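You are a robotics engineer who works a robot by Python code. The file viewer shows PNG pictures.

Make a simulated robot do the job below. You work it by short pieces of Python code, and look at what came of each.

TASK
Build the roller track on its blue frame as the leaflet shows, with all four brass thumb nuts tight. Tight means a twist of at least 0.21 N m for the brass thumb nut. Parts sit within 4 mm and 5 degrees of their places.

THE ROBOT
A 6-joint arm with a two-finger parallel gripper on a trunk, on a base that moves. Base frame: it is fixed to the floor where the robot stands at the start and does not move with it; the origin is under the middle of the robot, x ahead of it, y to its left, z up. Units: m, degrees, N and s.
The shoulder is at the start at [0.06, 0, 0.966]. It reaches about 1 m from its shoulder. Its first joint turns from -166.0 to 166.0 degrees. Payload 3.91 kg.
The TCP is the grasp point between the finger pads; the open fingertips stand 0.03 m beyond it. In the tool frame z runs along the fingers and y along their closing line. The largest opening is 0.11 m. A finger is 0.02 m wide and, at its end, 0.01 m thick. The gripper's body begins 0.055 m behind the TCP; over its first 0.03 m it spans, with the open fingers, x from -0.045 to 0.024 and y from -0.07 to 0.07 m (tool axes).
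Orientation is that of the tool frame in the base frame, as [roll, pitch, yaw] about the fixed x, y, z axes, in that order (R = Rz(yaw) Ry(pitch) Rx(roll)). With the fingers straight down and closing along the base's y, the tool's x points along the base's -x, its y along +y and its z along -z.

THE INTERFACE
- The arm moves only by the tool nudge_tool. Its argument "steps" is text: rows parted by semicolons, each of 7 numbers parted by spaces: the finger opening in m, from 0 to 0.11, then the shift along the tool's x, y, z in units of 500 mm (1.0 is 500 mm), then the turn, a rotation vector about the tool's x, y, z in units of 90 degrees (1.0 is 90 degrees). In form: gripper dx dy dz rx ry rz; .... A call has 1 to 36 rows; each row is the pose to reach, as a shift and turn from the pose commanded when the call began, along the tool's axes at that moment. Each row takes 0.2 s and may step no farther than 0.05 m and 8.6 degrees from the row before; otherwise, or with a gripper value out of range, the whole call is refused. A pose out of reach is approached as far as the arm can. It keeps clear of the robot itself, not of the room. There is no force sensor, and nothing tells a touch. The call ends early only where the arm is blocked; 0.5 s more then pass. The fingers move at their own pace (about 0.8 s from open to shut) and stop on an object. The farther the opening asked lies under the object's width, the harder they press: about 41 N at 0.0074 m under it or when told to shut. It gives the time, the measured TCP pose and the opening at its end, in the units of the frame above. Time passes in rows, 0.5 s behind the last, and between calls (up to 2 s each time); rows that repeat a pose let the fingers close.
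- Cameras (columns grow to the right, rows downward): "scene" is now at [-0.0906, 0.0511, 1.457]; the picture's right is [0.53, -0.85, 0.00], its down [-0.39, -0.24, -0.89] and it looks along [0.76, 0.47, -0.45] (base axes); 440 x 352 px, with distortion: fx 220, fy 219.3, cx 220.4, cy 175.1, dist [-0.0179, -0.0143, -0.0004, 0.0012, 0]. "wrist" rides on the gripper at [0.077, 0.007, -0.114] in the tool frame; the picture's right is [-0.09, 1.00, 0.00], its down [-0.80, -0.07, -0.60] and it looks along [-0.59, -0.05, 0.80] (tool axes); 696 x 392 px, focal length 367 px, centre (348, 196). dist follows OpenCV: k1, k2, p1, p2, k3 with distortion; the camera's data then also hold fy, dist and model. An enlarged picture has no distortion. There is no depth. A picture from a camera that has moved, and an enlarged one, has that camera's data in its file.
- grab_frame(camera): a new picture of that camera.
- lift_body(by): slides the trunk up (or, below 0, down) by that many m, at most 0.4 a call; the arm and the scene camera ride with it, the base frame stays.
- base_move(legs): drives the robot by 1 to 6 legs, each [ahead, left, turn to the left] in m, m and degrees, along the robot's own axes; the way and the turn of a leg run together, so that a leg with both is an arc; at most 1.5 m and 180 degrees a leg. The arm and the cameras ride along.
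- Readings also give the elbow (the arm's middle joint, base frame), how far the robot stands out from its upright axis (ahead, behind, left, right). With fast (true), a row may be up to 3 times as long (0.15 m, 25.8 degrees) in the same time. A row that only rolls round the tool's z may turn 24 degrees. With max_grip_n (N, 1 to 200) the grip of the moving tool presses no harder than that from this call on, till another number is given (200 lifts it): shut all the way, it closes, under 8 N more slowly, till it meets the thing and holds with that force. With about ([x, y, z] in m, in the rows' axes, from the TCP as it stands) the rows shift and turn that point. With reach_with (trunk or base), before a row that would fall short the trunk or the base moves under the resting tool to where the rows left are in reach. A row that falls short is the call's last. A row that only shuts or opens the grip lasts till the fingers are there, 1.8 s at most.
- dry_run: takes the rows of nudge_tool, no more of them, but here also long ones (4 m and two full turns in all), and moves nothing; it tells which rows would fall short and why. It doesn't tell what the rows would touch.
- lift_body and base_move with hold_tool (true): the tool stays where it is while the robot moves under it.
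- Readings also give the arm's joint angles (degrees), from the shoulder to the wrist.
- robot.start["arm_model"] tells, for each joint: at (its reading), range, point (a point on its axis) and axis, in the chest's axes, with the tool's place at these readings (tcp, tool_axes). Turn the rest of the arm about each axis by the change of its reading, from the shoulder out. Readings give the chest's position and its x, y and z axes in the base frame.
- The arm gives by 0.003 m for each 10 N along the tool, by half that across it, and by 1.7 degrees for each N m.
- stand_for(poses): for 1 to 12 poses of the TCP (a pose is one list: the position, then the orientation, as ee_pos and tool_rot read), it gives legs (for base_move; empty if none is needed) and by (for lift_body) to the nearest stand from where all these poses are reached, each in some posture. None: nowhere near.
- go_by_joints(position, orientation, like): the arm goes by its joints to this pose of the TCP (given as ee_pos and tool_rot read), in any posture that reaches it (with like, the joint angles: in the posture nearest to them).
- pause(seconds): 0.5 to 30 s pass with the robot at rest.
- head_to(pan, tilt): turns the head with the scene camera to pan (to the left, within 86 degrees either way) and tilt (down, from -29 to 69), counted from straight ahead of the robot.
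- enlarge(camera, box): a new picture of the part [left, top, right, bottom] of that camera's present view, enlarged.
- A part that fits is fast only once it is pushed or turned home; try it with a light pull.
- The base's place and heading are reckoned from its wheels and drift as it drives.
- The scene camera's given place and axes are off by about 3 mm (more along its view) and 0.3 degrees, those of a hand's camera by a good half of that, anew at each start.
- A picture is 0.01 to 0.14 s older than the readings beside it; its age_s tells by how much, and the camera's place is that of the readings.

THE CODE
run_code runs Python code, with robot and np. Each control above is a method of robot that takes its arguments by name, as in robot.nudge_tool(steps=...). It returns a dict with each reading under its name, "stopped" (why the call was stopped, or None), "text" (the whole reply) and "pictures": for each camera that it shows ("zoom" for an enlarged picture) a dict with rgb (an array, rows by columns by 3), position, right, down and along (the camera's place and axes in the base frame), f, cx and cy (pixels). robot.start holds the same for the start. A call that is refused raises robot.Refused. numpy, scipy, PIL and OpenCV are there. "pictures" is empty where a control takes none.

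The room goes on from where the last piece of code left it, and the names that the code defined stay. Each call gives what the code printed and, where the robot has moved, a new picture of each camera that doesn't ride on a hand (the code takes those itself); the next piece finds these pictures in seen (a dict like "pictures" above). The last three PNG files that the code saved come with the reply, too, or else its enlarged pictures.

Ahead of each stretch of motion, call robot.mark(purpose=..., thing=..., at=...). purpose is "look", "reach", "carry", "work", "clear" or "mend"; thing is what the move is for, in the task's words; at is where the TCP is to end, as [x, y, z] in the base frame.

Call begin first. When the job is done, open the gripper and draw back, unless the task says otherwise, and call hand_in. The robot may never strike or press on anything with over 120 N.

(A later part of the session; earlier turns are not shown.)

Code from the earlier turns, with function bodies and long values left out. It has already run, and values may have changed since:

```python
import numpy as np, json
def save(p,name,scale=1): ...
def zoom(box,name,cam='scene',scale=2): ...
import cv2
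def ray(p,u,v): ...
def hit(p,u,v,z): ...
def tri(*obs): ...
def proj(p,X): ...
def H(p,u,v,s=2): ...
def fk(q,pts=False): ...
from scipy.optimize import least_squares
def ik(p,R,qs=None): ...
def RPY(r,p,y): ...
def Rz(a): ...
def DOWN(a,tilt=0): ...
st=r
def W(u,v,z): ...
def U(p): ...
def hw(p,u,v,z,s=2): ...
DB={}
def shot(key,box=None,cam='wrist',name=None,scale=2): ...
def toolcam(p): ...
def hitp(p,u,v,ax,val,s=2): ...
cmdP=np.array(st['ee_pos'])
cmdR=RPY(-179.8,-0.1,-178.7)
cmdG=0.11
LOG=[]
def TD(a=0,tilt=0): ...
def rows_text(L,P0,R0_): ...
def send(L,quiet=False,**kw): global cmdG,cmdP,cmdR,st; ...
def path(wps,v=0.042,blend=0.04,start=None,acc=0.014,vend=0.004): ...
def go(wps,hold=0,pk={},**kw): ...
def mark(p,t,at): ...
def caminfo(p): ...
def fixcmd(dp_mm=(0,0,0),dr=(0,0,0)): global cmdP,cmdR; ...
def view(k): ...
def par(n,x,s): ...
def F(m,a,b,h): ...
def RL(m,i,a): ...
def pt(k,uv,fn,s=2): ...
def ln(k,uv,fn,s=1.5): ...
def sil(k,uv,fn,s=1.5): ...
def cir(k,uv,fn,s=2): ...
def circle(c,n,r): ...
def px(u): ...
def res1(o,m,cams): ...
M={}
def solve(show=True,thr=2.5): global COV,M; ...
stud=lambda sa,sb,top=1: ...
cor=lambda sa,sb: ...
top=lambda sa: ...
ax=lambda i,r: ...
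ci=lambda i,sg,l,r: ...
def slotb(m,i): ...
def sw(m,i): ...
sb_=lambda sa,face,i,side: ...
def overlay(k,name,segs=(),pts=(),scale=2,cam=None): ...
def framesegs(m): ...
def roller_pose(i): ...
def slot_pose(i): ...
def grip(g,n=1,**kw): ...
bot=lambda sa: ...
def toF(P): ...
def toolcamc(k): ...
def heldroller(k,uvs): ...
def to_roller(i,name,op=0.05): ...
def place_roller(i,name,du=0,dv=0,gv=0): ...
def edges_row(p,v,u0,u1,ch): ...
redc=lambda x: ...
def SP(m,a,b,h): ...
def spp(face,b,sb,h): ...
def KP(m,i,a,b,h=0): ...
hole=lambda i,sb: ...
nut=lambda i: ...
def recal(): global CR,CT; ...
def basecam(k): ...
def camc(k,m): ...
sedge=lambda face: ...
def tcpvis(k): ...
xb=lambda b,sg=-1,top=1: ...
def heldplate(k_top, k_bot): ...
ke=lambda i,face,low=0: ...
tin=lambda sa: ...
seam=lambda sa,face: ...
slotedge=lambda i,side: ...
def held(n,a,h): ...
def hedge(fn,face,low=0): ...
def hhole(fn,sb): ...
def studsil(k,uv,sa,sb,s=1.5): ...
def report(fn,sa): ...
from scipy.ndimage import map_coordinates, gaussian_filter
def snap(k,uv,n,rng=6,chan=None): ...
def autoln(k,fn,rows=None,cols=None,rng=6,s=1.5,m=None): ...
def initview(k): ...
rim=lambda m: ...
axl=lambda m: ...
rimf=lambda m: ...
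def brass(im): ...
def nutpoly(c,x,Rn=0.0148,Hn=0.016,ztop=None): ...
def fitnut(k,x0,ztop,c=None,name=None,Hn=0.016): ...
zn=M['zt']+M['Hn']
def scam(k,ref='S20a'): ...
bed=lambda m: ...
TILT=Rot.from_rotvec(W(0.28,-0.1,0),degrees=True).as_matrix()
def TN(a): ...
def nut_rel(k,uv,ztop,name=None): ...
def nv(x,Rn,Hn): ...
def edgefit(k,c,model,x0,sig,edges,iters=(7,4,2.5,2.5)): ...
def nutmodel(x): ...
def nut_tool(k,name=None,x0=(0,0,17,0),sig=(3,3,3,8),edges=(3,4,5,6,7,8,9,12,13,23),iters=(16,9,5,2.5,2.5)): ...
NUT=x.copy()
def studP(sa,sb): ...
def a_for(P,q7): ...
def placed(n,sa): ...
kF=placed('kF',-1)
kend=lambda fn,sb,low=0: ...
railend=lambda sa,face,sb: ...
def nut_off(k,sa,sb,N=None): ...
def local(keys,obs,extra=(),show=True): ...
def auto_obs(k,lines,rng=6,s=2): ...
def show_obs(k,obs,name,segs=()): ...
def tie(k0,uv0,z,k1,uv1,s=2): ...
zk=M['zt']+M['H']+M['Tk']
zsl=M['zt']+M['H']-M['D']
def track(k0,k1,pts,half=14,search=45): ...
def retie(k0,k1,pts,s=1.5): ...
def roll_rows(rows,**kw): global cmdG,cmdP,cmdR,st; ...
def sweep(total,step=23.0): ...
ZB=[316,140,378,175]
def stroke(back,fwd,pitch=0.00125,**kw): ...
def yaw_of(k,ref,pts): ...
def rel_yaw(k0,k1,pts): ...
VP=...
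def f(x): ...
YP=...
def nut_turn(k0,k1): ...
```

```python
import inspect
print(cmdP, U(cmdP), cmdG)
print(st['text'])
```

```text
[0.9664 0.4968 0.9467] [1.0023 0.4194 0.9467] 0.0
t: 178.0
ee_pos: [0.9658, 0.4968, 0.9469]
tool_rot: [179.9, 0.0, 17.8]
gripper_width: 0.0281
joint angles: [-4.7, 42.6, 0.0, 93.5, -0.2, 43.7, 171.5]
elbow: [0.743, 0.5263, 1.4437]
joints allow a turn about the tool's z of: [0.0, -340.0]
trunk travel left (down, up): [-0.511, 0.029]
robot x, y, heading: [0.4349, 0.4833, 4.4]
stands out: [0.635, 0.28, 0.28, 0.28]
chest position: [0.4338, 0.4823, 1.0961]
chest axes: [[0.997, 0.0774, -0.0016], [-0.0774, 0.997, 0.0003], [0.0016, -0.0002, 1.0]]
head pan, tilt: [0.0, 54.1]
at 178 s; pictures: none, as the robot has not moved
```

```python
p=shot('sc_a',None,cam='scene',name='sc_a.png',scale=3); p['view']='sc_a'
print(NUT, zk, zsl, zn)
print({k:round(float(v),5) for k,v in M.items() if '_' not in k})
for l in LOG[-26:]:
    print(l[2]['t'],U(l[0]),U(l[2]['ee_pos']),l[2]['gripper_width'],l[2]['joint angles'])
```

```text
[-0.2392 -0.2443 17.7608  0.5605] 0.9111372248495051 0.8922441595274976 0.8513649634263043
{'fu': 0.89167, 'fv': 0.60466, 'fy': -0.00373, 'zt': 0.83525, 'A': 0.10992, 'T': 0.01951, 'L': 0.20459, 'H': 0.06829, 'D': 0.0113, 'p': 0.05606, 's': 0.01278, 'Bs': 0.18496, 'Hs': 0.02341, 'R': 0.01892, 'Rc': 0.01828, 'Lb': 0.09241, 'Lc': 0.09765, 'Lp': 0.11872, 'r': 0.00478, 'zc': 0.02541, 'ru0': 0.89095, 'rv0': 0.31443, 'ry0': -0.00403, 'ru1': 0.89065, 'rv1': 0.25249, 'ry1': -0.00436, 'ru2': 0.89042, 'rv2': 0.19035, 'ry2': -0.00557, 'ru3': 0.89049, 'rv3': 0.12873, 'ry3': -0.0006, 'ru4': 0.89021, 'rv4': 0.06621, 'ry4': -0.00426, 'wt0': -0.00051, 'wr0': -0.00045, 'st0': 0.00033, 'sr0': -0.00456, 'wt1': -0.00198, 'wr1': 0.00344, 'st1': -0.00074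, 'sr1': 0.00025, 'wt2': -0.00198, 'wr2': 0.00046, 'st2': 0.00225, 'sr2': -0.00062, 's6': 0.01063, 'b6': -0.14202, 'pu': 1.05867, 'pv': 0.31273, 'py': -0.00509, 'Wp': 0.09771, 'Hp': 0.08813, 'Tp': 0.00801, 'tb': 0.02024, 'tH': 0.00882, 'Lt': 0.11843, 'ku0': 1.10157, 'kv0': 0.61856, 'ky0': -0.0043, 'ku1': 1.16148, 'kv1': 0.61848, 'ky1': -0.00366, 'kz': 0.87724, 'Bh': 0.18504, 'nu0': 1.09147, 'nv0': 0.05385, 'nu1': 1.14586, 'nv1': 0.45696, 'nu2': 1.27535, 'nv2': 0.50447, 'nu3': 1.10929, 'nv3': 0.35294, 'Hn': 0.01617, 'bc': 0.18487, 'hc': 0.01061, 'bi': 0.15505, 'Wk': 0.01991, 'Tk': 0.00759, 'h1a': 0.11256, 'h1b': 0.00155, 'h1h': 0.10245, 'h1y': 0.00054, 'h1p': 0.0001, 'rs': 0.00391, 'h2a': 0.10847, 'h2b': -0.00072, 'h2h': 0.10231, 'h2y': -0.00049, 'h2p': -0.00067, 'lu': 0.98325, 'lv': 0.57576, 'h3a': -0.11065, 'h3b': -0.00123, 'h3h': 0.1032, 'h3y': -0.00099, 'h3p': 0.00027, 'dl': -0.00036, 'dlv': 0.00043, 'h4a': -0.11054, 'h4b': -0.00033, 'h4h': 0.08464, 'h4y': 0.00077, 'h4p': 0.00325, 'eu': 0.72277, 'ey': -0.00315, 'ez': -0.00201, 'kBa': -0.00098, 'kBb': -0.00055, 'kBy': -0.0006, 'kFa': -0.0, 'kFb': 0.0, 'kFy': 0.0, 'Lk': 0.20492}
113.8 [0.782  0.6045 0.9395] [0.7803 0.6033 0.9446] 0.0189 [-44.7, 30.2, 0.0, 123.5, -0.6, 26.2, -44.6]
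115.3 [0.783  0.6047 0.9405] [0.7811 0.6036 0.94  ] 0.0189 [-44.7, 30.8, 0.0, 123.5, -0.4, 25.6, -44.8]
116.0 [0.783  0.6047 0.9365] [0.7811 0.604  0.9367] 0.0189 [-44.7, 31.5, 0.0, 123.6, -0.4, 24.8, -44.8]
117.6 [0.783  0.6047 0.9365] [0.7811 0.6035 0.9344] 0.03 [-44.7, 31.7, 0.0, 123.6, -0.3, 24.7, -44.8]
123.1 [1.1097 0.353  0.869 ] [1.1101 0.3516 0.8691] 0.0438 [2.9, 60.2, 0.0, 71.6, 0.2, 48.1, -112.5]
125.9 [1.054 0.394 0.925] [1.0544 0.3954 0.924 ] 0.0438 [-1.5, 49.5, 0.0, 83.8, -0.2, 46.8, -148.5]
127.5 [1.0544 0.3911 0.8693] [1.0536 0.3913 0.8683] 0.0438 [-1.2, 55.5, 0.0, 84.0, -0.2, 40.4, -143.3]
129.9 [1.0549 0.3908 0.8693] [1.0552 0.39   0.8695] 0.0283 [-1.1, 55.6, 0.0, 83.6, -0.2, 40.9, -142.9]
133.2 [1.0013 0.4192 1.0048] [1.0025 0.4188 1.0033] 0.0283 [-4.7, 36.6, 0.0, 91.5, 0.0, 52.2, -166.4]
134.4 [1.0013 0.4187 0.9648] [1.0005 0.4174 0.9629] 0.0283 [-4.4, 40.5, 0.0, 93.3, 0.0, 46.0, -166.6]
135.3 [1.0021 0.4195 0.9628] [1.0014 0.4176 0.9607] 0.0283 [-4.7, 40.9, 0.0, 93.2, 0.0, 45.7, -166.3]
136.4 [1.0021 0.4195 0.9578] [1.0012 0.419  0.9569] 0.0283 [-4.7, 41.3, 0.0, 93.4, 0.0, 45.2, -166.3]
137.1 [1.0021 0.4195 0.9548] [1.0003 0.42   0.9546] 0.0283 [-4.7, 41.6, 0.0, 93.4, 0.0, 44.8, -166.3]
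138.0 [1.0023 0.4194 0.9513] [1.0012 0.4199 0.9503] 0.0284 [-4.6, 42.1, 0.0, 93.6, 0.0, 44.2, -166.3]
141.8 [1.0023 0.4194 0.9502] [1.0013 0.419  0.9493] 0.0272 [-4.7, 42.3, 0.0, 93.4, 0.0, 44.4, 163.7]
146.0 [1.0023 0.4194 0.9502] [1.0025 0.4188 0.9499] 0.0374 [-4.6, 42.3, 0.0, 93.3, 0.0, 44.3, -161.6]
150.8 [1.0023 0.4194 0.949 ] [1.0005 0.4188 0.9486] 0.0275 [-4.6, 42.5, 0.0, 93.3, 0.1, 44.5, 168.6]
155.5 [1.0023 0.4194 0.949 ] [1.0015 0.4194 0.948 ] 0.0374 [-4.8, 42.3, 0.0, 93.6, -0.1, 43.8, -167.3]
160.1 [1.0023 0.4194 0.9479] [1.0007 0.4195 0.9478] 0.0297 [-4.5, 42.6, 0.0, 93.2, 0.3, 44.4, 168.3]
164.5 [1.0023 0.4194 0.9479] [1.0008 0.4197 0.9481] 0.0373 [-4.6, 42.5, 0.0, 93.4, 0.1, 44.1, -163.7]
169.3 [1.0023 0.4194 0.9467] [1.0018 0.4192 0.9463] 0.0277 [-4.6, 42.8, 0.0, 93.2, 0.1, 44.1, 168.0]
171.2 [1.0023 0.4194 0.9467] [1.0018 0.4196 0.9464] 0.0363 [-4.7, 42.7, 0.0, 93.4, -0.2, 44.0, 108.6]
173.3 [1.0023 0.4194 0.9467] [1.0022 0.4195 0.9463] 0.027 [-4.7, 42.6, 0.0, 93.5, -0.1, 43.7, 168.2]
175.3 [1.0023 0.4194 0.9467] [1.0021 0.4201 0.9461] 0.0372 [-4.6, 42.6, 0.0, 93.4, 0.2, 44.1, 108.4]
177.4 [1.0023 0.4194 0.9467] [1.0034 0.4199 0.9466] 0.0282 [-4.8, 42.7, 0.0, 93.3, -0.1, 43.9, 168.9]
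178.0 [1.0023 0.4194 0.9467] [1.0018 0.4195 0.9469] 0.0281 [-4.7, 42.6, 0.0, 93.5, -0.2, 43.7, 171.5]
at 178 s; pictures: sc_a.png
```

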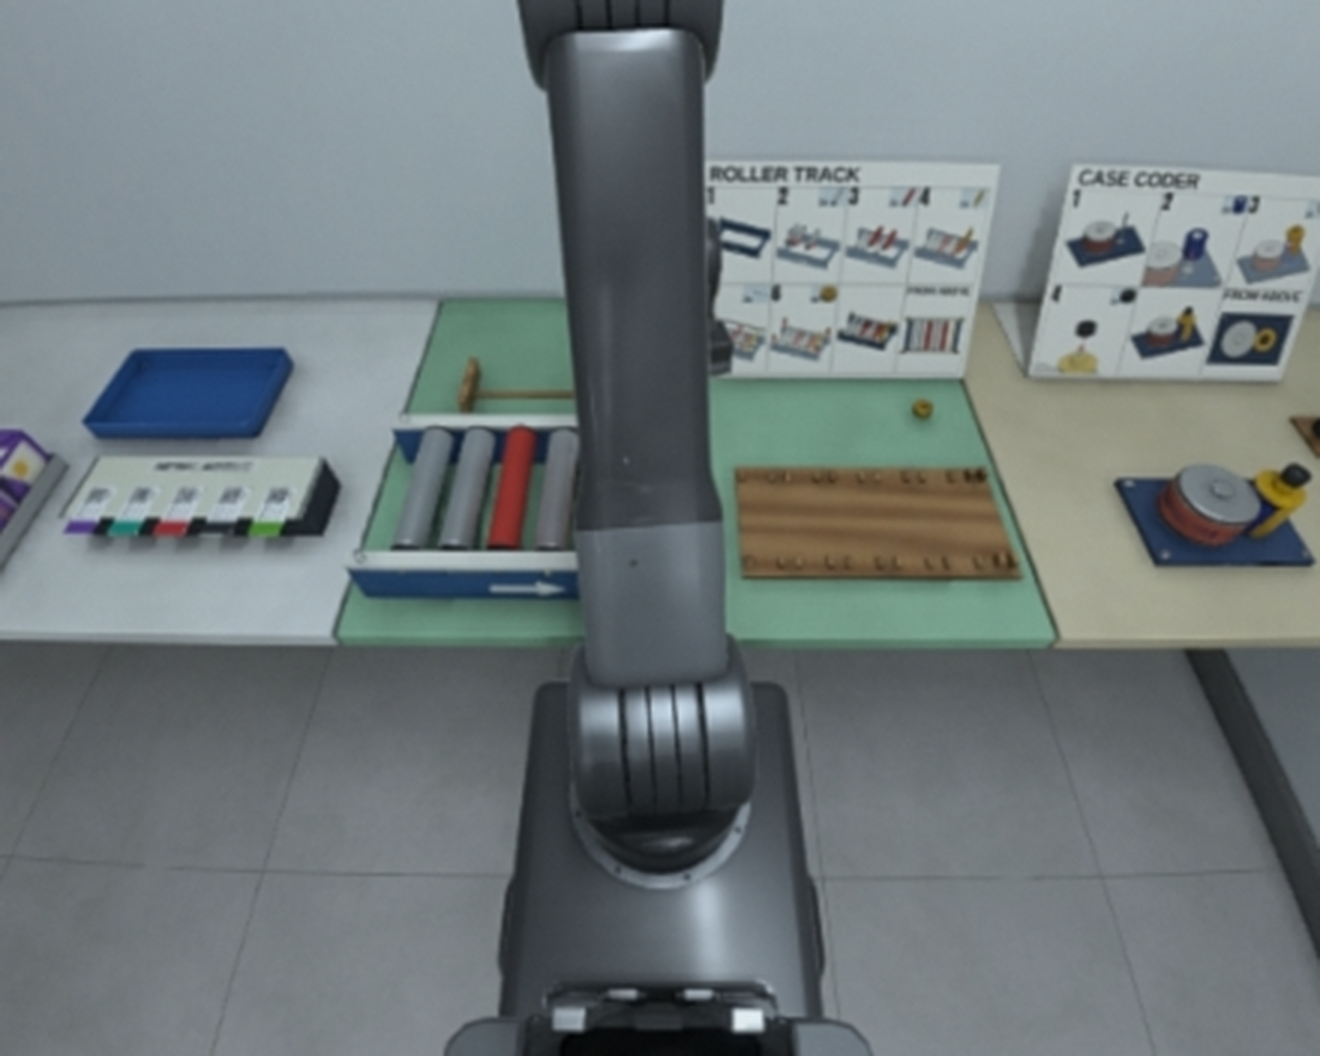

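```python
p=shot('sc_b',[280,115,340,163],cam='scene',name='sc_b.png',scale=2); p['view']='sc_b'
c=camc('sc_b',M)
print(proj(c,np.array([[M['nu0'],M['nv0'],zn]]))*2, p['rgb'].shape)
for P in [W(M['nu0'],M['nv0'],0.869),W(*(studP(-1,-1)+[0,0,0.02])),W(*(studP(-1,1)+[0,0,0.02])),W(*(studP(1,1)+[0,0,0.02])),W(M['nu1'],M['nv1'],0.869),W(M['nu2'],M['nv2'],0.869)]:
    a,q=a_for(P,-166);print(U(P),round(a,1),np.round(q,1))
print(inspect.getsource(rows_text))
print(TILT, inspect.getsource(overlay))
```

```text
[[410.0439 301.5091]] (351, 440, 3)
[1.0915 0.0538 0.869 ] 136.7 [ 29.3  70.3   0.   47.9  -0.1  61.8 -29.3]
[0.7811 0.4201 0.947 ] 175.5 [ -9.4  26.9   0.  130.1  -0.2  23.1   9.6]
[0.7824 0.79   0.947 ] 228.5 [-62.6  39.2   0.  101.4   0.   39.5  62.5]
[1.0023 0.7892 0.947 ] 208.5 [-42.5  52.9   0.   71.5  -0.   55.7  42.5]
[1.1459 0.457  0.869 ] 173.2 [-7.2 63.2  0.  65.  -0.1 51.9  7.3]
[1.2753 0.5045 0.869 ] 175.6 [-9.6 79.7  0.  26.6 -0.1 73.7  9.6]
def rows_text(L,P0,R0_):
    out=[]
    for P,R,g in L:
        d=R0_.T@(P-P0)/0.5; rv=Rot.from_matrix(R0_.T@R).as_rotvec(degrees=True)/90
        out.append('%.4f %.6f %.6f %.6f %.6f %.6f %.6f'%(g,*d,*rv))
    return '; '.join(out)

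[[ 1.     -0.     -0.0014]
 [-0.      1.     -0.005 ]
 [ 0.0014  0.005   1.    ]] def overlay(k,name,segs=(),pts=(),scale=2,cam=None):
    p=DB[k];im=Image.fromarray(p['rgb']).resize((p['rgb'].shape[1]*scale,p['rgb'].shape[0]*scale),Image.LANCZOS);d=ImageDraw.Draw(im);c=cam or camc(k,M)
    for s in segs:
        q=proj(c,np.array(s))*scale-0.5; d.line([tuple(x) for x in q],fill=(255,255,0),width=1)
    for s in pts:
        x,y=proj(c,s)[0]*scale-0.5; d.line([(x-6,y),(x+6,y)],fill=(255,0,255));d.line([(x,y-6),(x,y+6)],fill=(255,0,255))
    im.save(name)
at 178 s; pictures: sc_b.png
```

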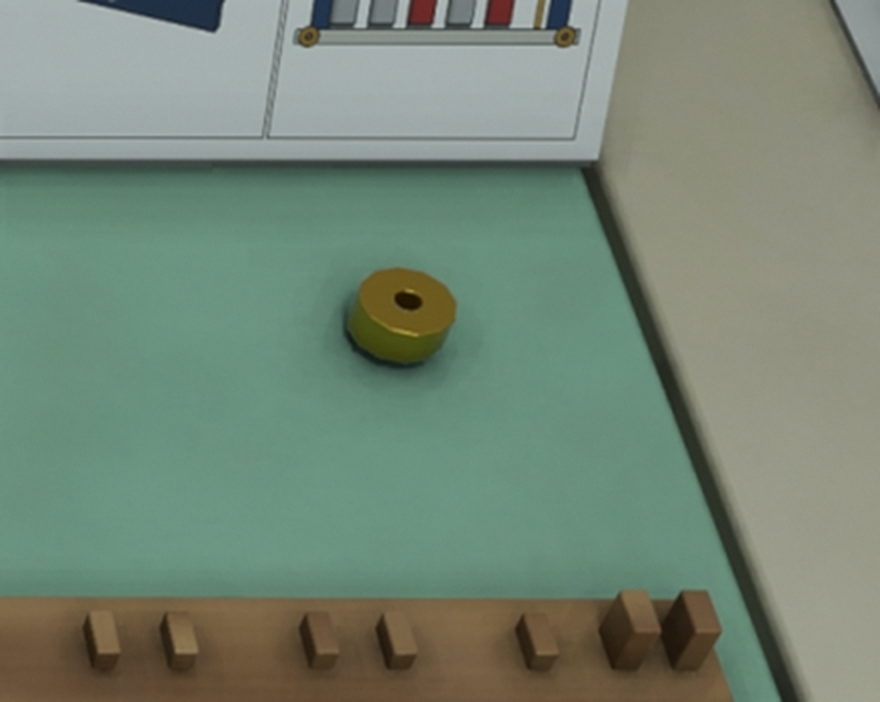

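```python
xy,ph,Rn=fitnut('sc_b',[M['nu0'],M['nv0']],zn,name='sc_b_fit.png');print(xy,ph,Rn)
print('flats square for a =',(ph+15-90)%30,'mod 30')
```

```text
[1.0913 0.0545] 28.230271695012995 0.01514242075653274
flats square for a = 13.230271695012995 mod 30
at 178 s; pictures: sc_b_fit.png
```

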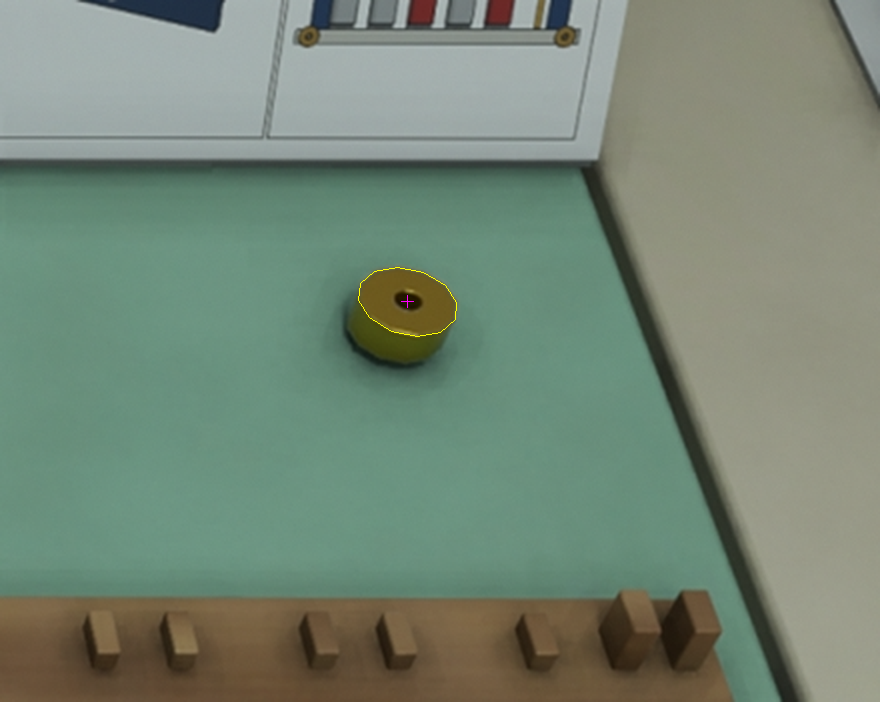

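```python
mark('clear','brass thumb nut',W(1.0023,0.4194,0.985))
grip(0.037)
n0=np.array([1.0913,0.0542]);a0=13.2
mark('reach','brass thumb nut',W(*n0,0.869))
go([(W(1.0023,0.4194,0.99),cmdR,0.037),(W(1.05,0.23,0.99),TN(-75),0.044),(W(*n0,0.965),TN(a0-4),0.044),(W(*n0,0.925),TN(a0),0.044)])
p=shot('n0a',[230,40,450,164]);p['view']='n0a'
c=camc('n0a',M);uv=proj(c,np.array([[*n0,zn]]))[0]*2-0.5;print(uv)
xy,da,P_=nut_rel('n0a',uv,zn,'n0a.png')
```

```text
t 178.9 uvz [1.0023 0.4206 0.9447] err mm [-0.1  1.1 -2. ] deg [-0.47  0.05  0.26] w 0.037 q [-4.8, 42.7, 0.0, 93.5, -0.2, 43.7, 171.3] cz 1.0962  
t 184.4 uvz [1.0884 0.0658 0.9667] err mm [-0.  -0.6 -0. ] deg [-0.07  0.01  0.06] w 0.0439 q [28.6, 61.2, 0.0, 49.5, 0.2, 69.3, -32.2] cz 1.0961  
t 185.5 uvz [1.0916 0.0556 0.9268] err mm [0.3 1.4 1.8] deg [-0.52  0.25  0.  ] w 0.0439 q [29.3, 65.4, 0.0, 47.7, -0.2, 66.8, -42.6] cz 1.0961  
[729.4983 424.5377]
nut [1.0904 0.0552] R 0.01495 tcp [1.0918 0.0551 0.9265] a 13.26 turn to square -0.46 in tool [0.001  0.0006 0.0752]
at 185 s; pictures: scene, n0a.png
```

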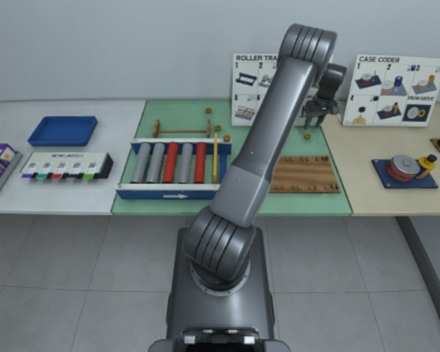

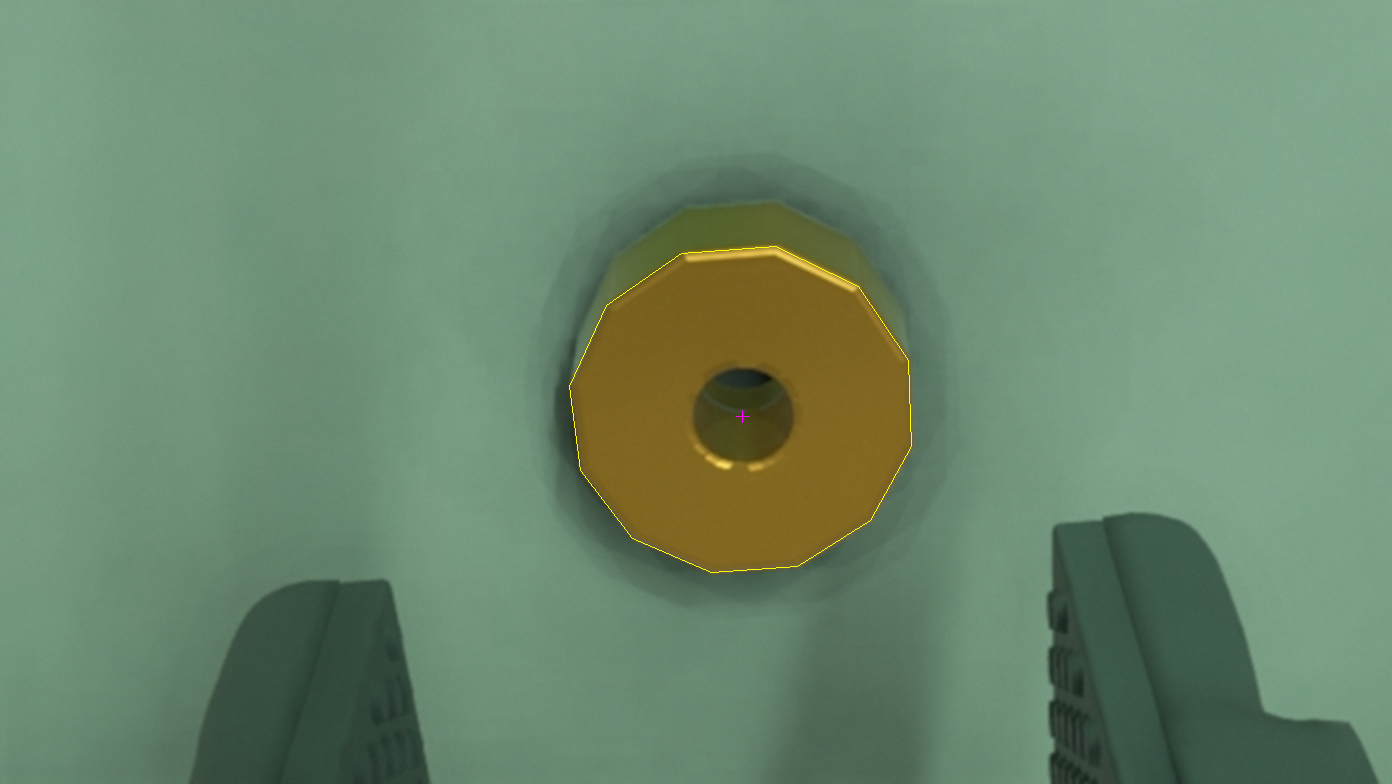

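```python
go([(W(1.0908,0.0546,0.869),TN(12.8),0.044,0.025)])
p=shot('n0b',[230,60,470,195]);p['view']='n0b'
c=camc('n0b',M);uv=proj(c,np.array([[*xy,zn]]))[0]*2-0.5;print(uv)
xy2,da,P_=nut_rel('n0b',uv,zn,'n0b.png')
```

```text
t 186.8 uvz [1.0908 0.0527 0.8682] err mm [-0.  -1.9 -0.8] deg [-0.42  0.27  0.4 ] w 0.0439 q [29.4, 70.2, 0.0, 47.9, -0.2, 61.9, -42.7] cz 1.0961  
[701.4199 597.8492]
nut [1.09   0.0545] R 0.01493 tcp [1.0912 0.0534 0.8681] a 13.2 turn to square -0.87 in tool [0.0008 0.0014 0.0167]
at 187 s; pictures: scene, n0b.png
```

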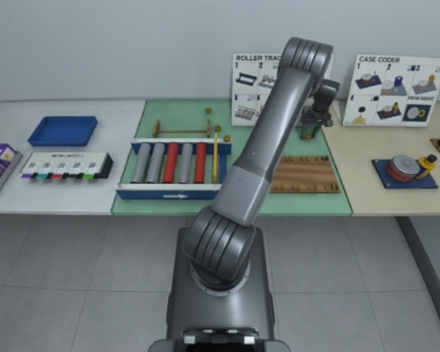

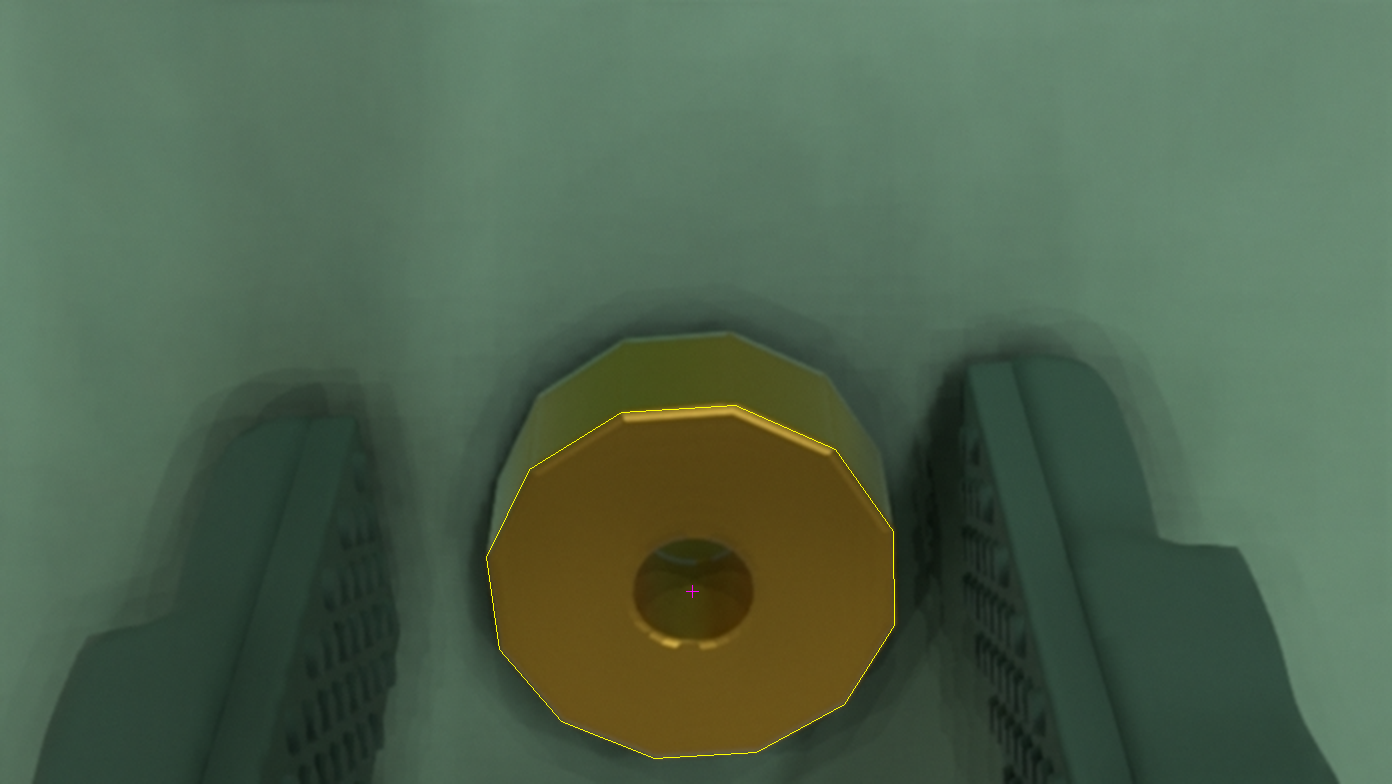

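```python
x=nut_tool('n0b','n0b2.png',x0=(0.8,1.4,16.7,0))
```

```text
nut in tool: x 0.18 y 1.34 ztop 17.65 phase 0.51  (res 0.08 px, n 30)
at 187 s; pictures: n0b2.png
```

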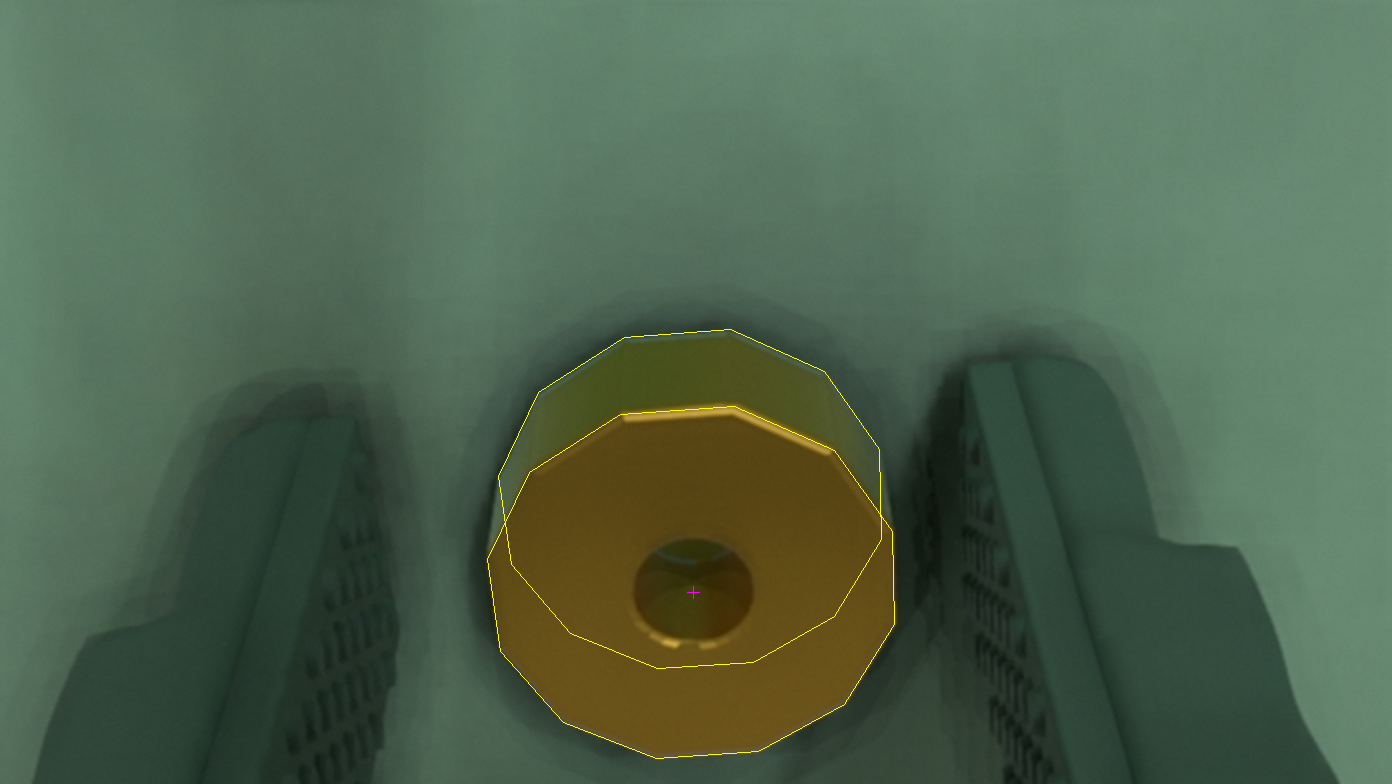

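```python
grip(0.0,max_grip_n=16)
p=shot('n0c',[230,60,470,195]);p['view']='n0c'
NUT=nut_tool('n0c','n0c.png',x0=(0.2,0,17.6,0))
S=studP(-1,-1);aS,q=a_for(W(*(S+[0,0,0.03])),-166);print(aS,q)
L=[(W(1.09,0.055,1.0),TN(40),0.0),(W(0.93,0.24,1.01),TN(110),0.0),(W(*(S+[0,0,0.078])),TN(aS),0.0),(W(*(S+[0,0,0.02])),TN(aS),0.0)]+[(W(*(S+[0,0,0.02])),TN(aS-d),0.0) for d in range(30,331,30)]
r=robot.dry_run(steps=rows_text(L,cmdP,cmdR));print(r['text'])
```

```text
t 188.3 uvz [1.091  0.0529 0.8687] err mm [ 0.2 -1.7 -0.3] deg [-0.06  0.05  0.  ] w 0.0293 q [29.4, 70.1, 0.0, 47.9, 0.0, 62.0, -42.3] cz 1.096  
nut in tool: x 0.42 y -0.35 ztop 18.28 phase 0.08  (res 0.08 px, n 30)
175.79654789836633 [ -9.6684  24.6161   0.     129.8254  -0.2079  25.6264   9.8565]
every row is in reach
at 188 s; pictures: scene, n0c.png
```

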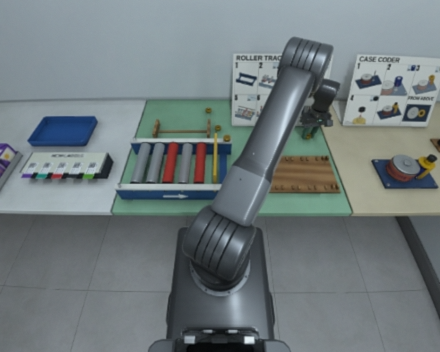

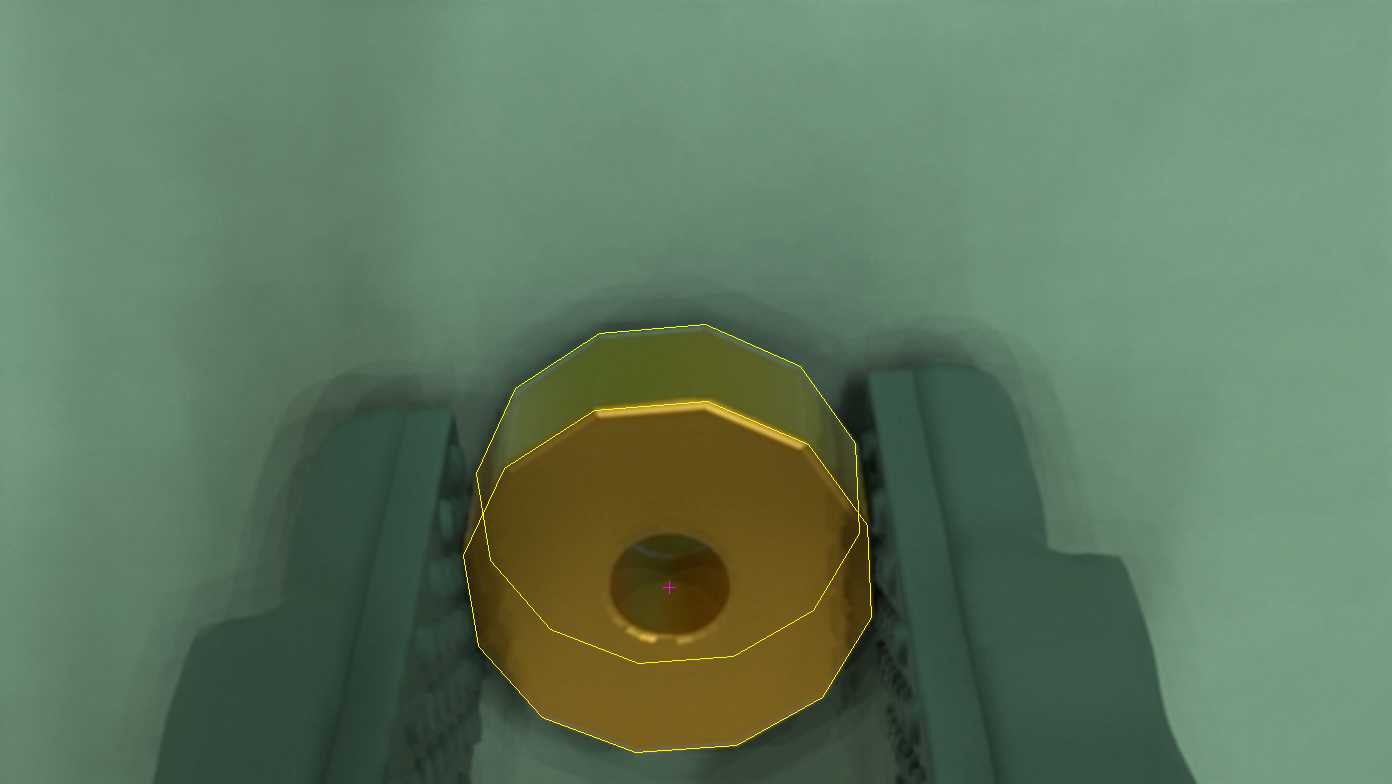

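```python
mark('carry','brass thumb nut',W(*(S+[0,0,0.022])))
go([(W(1.085,0.058,0.95),TN(18),0.0),(W(0.93,0.24,1.015),TN(95),0.0),(W(S[0],S[1]-0.0003,1.02),TN(aS-3),0.0),(W(S[0],S[1]-0.0003,S[2]+0.078),TN(aS),0.0)])
p=shot('f0a',[250,40,440,147],name='f0a.png');p['view']='f0a'
p=shot('f0a2',None,name='f0a2.png');p['view']='f0a'
c=camc('f0a',M);print(proj(c,np.array([S,stud(-1,-1,0)(M)]))*2-0.5)
nut_off('f0a',-1,-1)
```

```text
t 194.6 uvz [0.7814 0.4183 1.0038] err mm [ 0.4 -1.5 -1.2] deg [-0.38  0.11  0.  ] w 0.0293 q [-8.7, 15.1, 0.0, 126.9, -0.1, 38.0, -167.1] cz 1.0954  
[[706.826  489.1498]
 [706.4494 375.5674]]
nut underside minus stud top (u,v,z) mm [ 1.07  0.33 43.42] tcp-cmd [ 0.4  0.4 -0.5] tilt [-0.03 -0.07]
at 195 s; pictures: scene, f0a.png, f0a2.png
```

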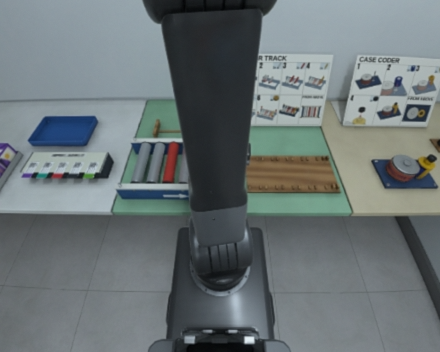

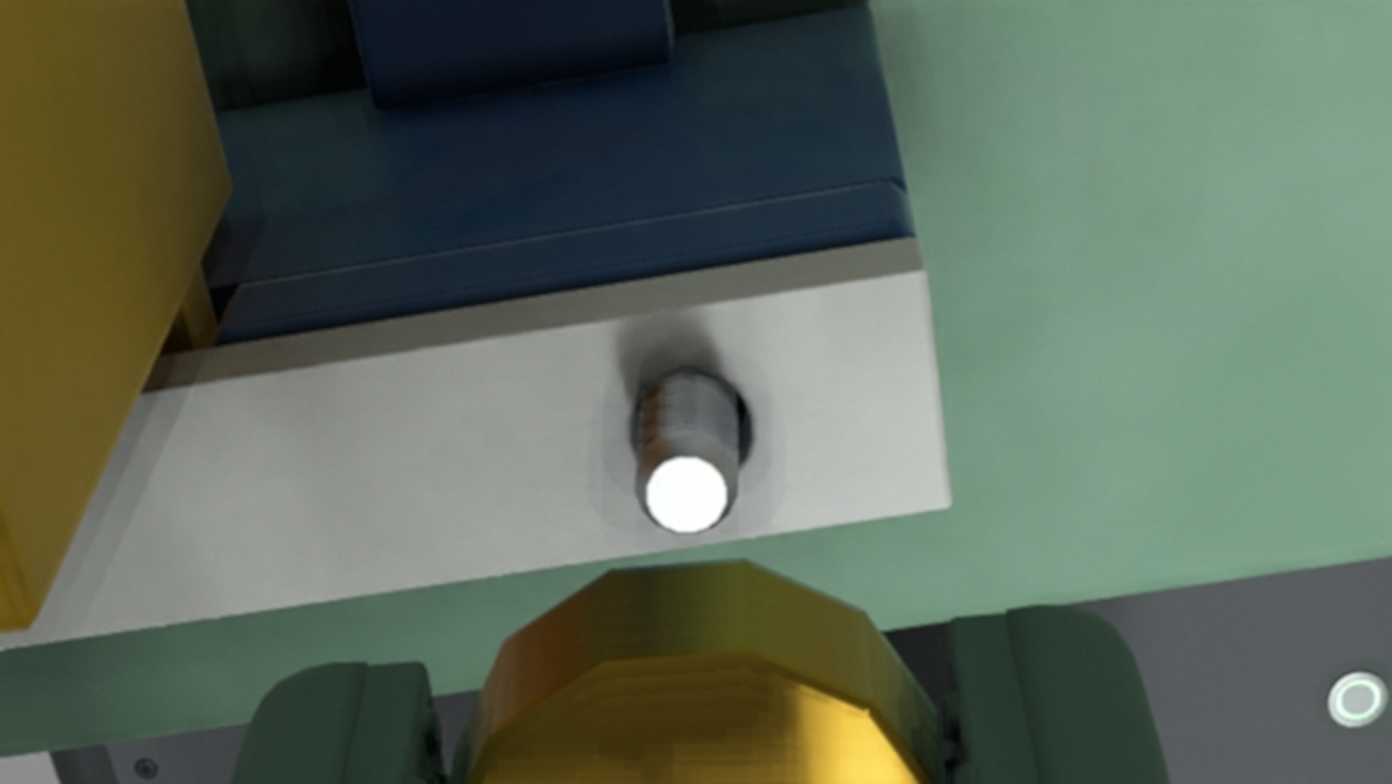

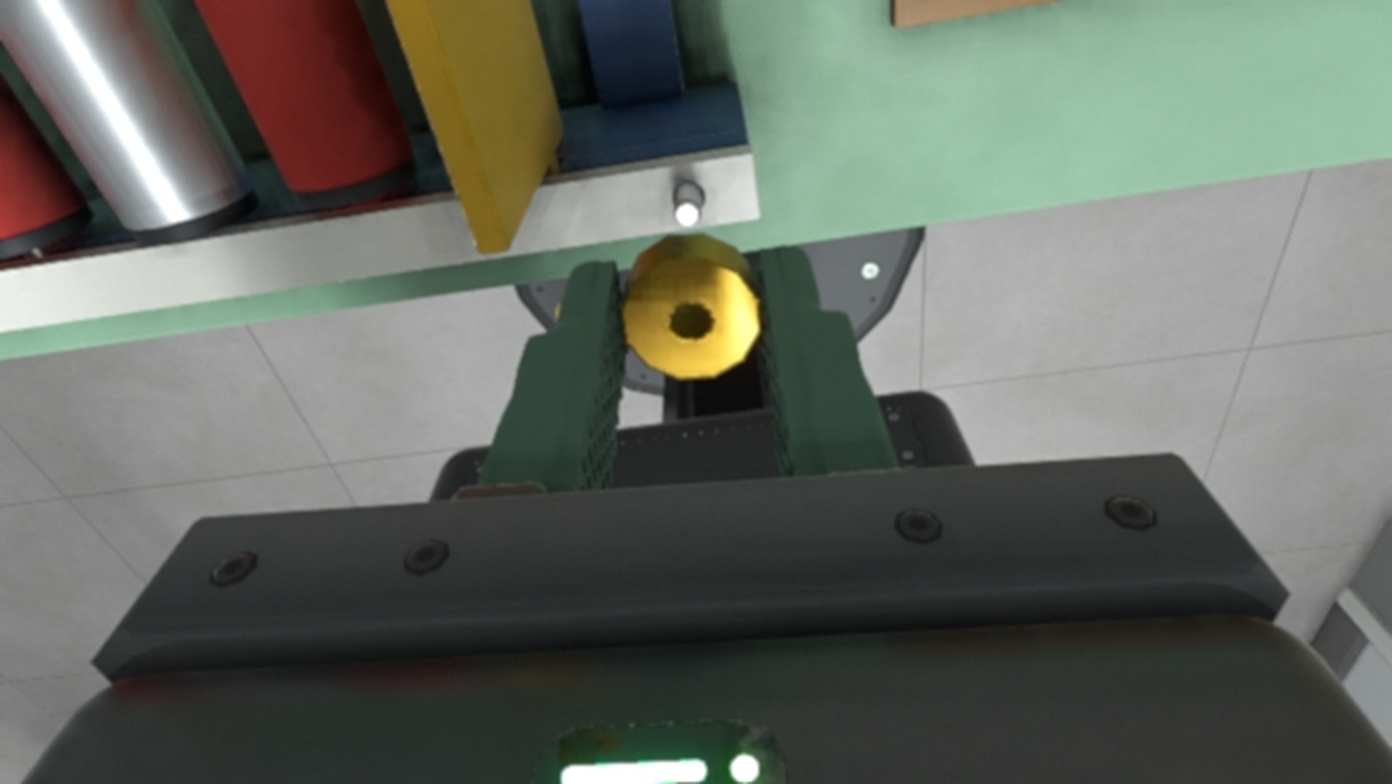

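```python
k='f0a'
im=DB[k]['rgb'].astype(float);mk=(im.min(2)>235).astype(np.uint8);nlab,lab,stt,cen=cv2.connectedComponentsWithStats(mk)
l=lab[247,343];print((cen[l]+0.5)*2-0.5,stt[l])
ctr=tuple((cen[l]+0.5)*2-0.5)
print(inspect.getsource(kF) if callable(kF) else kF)
obs=[(k,'p',ctr,stud(-1,-1),0.7)]
for uv,n,fn in [((300,371),(0.15,1),hedge(kF,1)),((550,330),(0.15,1),hedge(kF,1)),((850,282),(0.15,1),hedge(kF,1)),((150,623),(0.15,1),hedge(kF,-1)),((450,580),(0.15,1),hedge(kF,-1)),((880,518),(0.15,1),hedge(kF,-1)),((300,333),(0.15,1),hedge(kF,1,1)),((850,247),(0.15,1),hedge(kF,1,1)),((930,330),(1,-0.1),kend(kF,-1)),((944,460),(1,-0.1),kend(kF,-1)),((880,60),(1,-0.2),railend(-1,1,-1)),((898,150),(1,-0.2),railend(-1,1,-1))]:
    obs.append((k,'l',snap(k,uv,n,5),fn,1.5))
print([o[2] for o in obs])
local([k],obs,['kFa','kFb'])
print(M['kFa'],M['kFb'])
d=nut_off(k,-1,-1)
```

```text
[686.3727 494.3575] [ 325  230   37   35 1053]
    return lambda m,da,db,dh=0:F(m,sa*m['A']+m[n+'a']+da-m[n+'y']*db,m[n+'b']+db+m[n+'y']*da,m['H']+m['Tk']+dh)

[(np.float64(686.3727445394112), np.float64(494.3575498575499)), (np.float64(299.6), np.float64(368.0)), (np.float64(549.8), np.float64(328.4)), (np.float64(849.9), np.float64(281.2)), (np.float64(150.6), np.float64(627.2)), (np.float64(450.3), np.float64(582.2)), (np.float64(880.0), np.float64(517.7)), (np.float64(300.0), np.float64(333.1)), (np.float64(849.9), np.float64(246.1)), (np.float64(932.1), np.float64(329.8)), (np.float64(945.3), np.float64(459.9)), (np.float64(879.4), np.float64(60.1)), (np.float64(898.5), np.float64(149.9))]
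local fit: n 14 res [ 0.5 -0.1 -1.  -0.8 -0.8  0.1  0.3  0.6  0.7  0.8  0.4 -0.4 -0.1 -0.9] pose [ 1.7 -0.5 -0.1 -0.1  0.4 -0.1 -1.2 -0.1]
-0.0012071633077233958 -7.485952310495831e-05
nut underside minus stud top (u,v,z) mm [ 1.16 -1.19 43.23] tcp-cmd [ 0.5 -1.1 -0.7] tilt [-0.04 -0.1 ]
at 195 s; pictures: none, as the robot has not moved
```

```python
go([(W(S[0]+0.0002,S[1]+0.0004,S[2]+0.038),TN(aS),0.0,0.02)])
p=shot('f0b',[250,40,440,147],name='f0b.png');p['view']='f0b'
d=nut_off('f0b',-1,-1)
```

```text
t 195.5 uvz [0.7809 0.4194 0.9626] err mm [-0.3 -1.1 -2.4] deg [-0.37  0.21  0.  ] w 0.0293 q [-8.7, 23.2, 0.0, 129.3, -0.2, 27.5, -167.0] cz 1.0955  
nut underside minus stud top (u,v,z) mm [ 0.12 -0.75  1.98] tcp-cmd [-0.7 -1.4 -1.9] tilt [-0.13 -0.08]
at 196 s; pictures: scene, f0b.png
```

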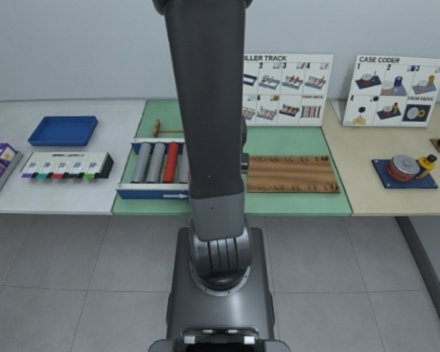

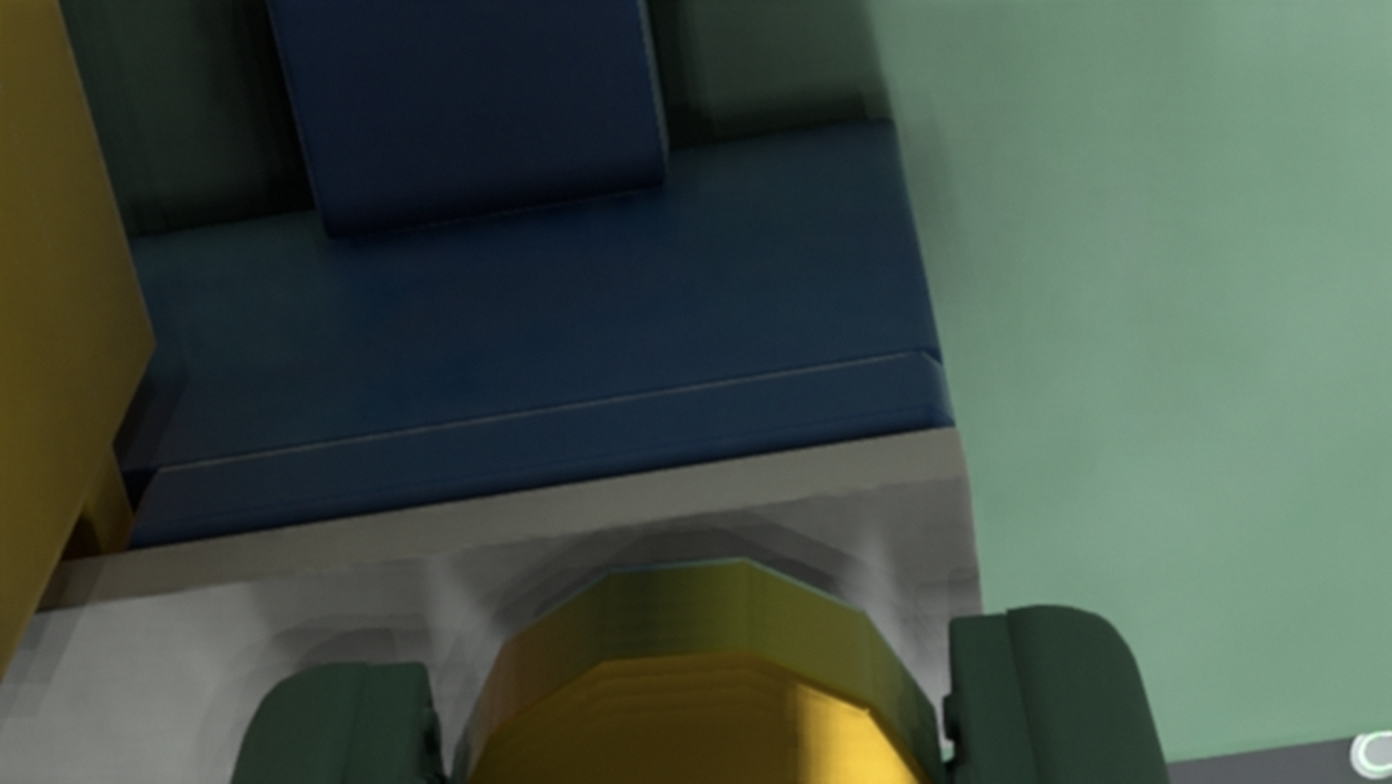

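```python
k='f0b'
obs=[]
for uv,n,fn in [((120,598),(0.15,1),hedge(kF,1)),((330,568),(0.15,1),hedge(kF,1)),((900,484),(0.15,1),hedge(kF,1)),((250,531),(0.15,1),hedge(kF,1,1)),((550,486),(0.15,1),hedge(kF,1,1)),((880,438),(0.15,1),hedge(kF,1,1)),((972,520),(1,-0.1),kend(kF,-1)),((979,590),(1,-0.1),kend(kF,-1)),((902,180),(1,-0.2),railend(-1,1,-1)),((930,310),(1,-0.2),railend(-1,1,-1))]:
    obs.append((k,'l',snap(k,uv,n,5),fn,1.5))
c0=camc('f0a',M)
def tiep(k0,uv0,ax,val,k1,uv1,s=2):
    X=hitp(camc(k0,M),*(np.array(uv0)+.5),ax,val);return (k1,'p',uv1,lambda m:X,s)
uin=F(M,-M['A']+M['T']/2,-.19,0)[0]
obs+=[tiep('f0a',(869,7),0,uin,k,(891,120)),tiep('f0a',(904,188),0,uin,k,(940,362)),tiep('f0a',(377,108),0,uin,k,(329,236))]
local([k],obs)
d=nut_off(k,-1,-1)
```

```text
local fit: n 16 res [-1.   0.2 -1.2  0.7  0.7  0.8 -0.4 -0.  -0.  -1.1  0.7 -0.3  0.  -0.1
  0.1 -0.3] pose [ 0.3 -0.5  0.   0.3  0.3  0.2]
nut underside minus stud top (u,v,z) mm [ 0.47 -1.11  1.7 ] tcp-cmd [-0.3 -1.7 -2.2] tilt [-0.1  -0.12]
at 196 s; pictures: none, as the robot has not moved
```

```python
Pn=np.array([S[0]+0.0002,S[1]+0.0012])
send([(W(*Pn,S[2]+z),TN(aS),0.0) for z in (0.0378,0.0365,0.034,0.031,0.029)])
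p=shot('f0c',[250,40,440,147],name='f0c.png');p['view']='f0c'
pts=[((891,120),None),((940,362),None),((329,236),None),((957,428),None),((664,186),None)]
def retie_u(k0,k1,uvs,uplane,s=1.5):
    tr=track(k0,k1,uvs,search=60);print(np.round(tr,2).tolist())
    return [tiep(k0,a,0,uplane,k1,t[:2],s) for a,t in zip(uvs,tr) if t[2]>0.8]
local(['f0c'],retie_u('f0b','f0c',[q[0] for q in pts],uin))
d=nut_off('f0c',-1,-1)
p=shot('f0cz',ZB,name='f0cz.png');p['view']='f0c'
```

```text
t 196.8 uvz [0.7806 0.4205 0.9539] err mm [-0.7 -0.9 -2.1] deg [-0.37  0.21  0.  ] w 0.0293 q [-9.0, 25.0, 0.0, 129.7, -0.2, 25.3, -166.6] cz 1.0954  
[[913.18, 144.26, 1.0], [970.21, 403.06, 1.0], [334.55, 265.73, 0.98], [989.12, 474.03, 1.0], [679.79, 214.52, 0.98]]
local fit: n 10 res [ 0.2  0.5 -0.2 -0.  -0.1 -0.2  0.1  0.1  0.  -0.4] pose [ 0.1 -0.5 -0.3  0.3 -0.   0.3]
nut underside minus stud top (u,v,z) mm [ 0.39  0.31 -6.8 ] tcp-cmd [-0.4 -1.1 -1.7] tilt [-0.1 -0.1]
at 197 s; pictures: scene, f0c.png, f0cz.png
```

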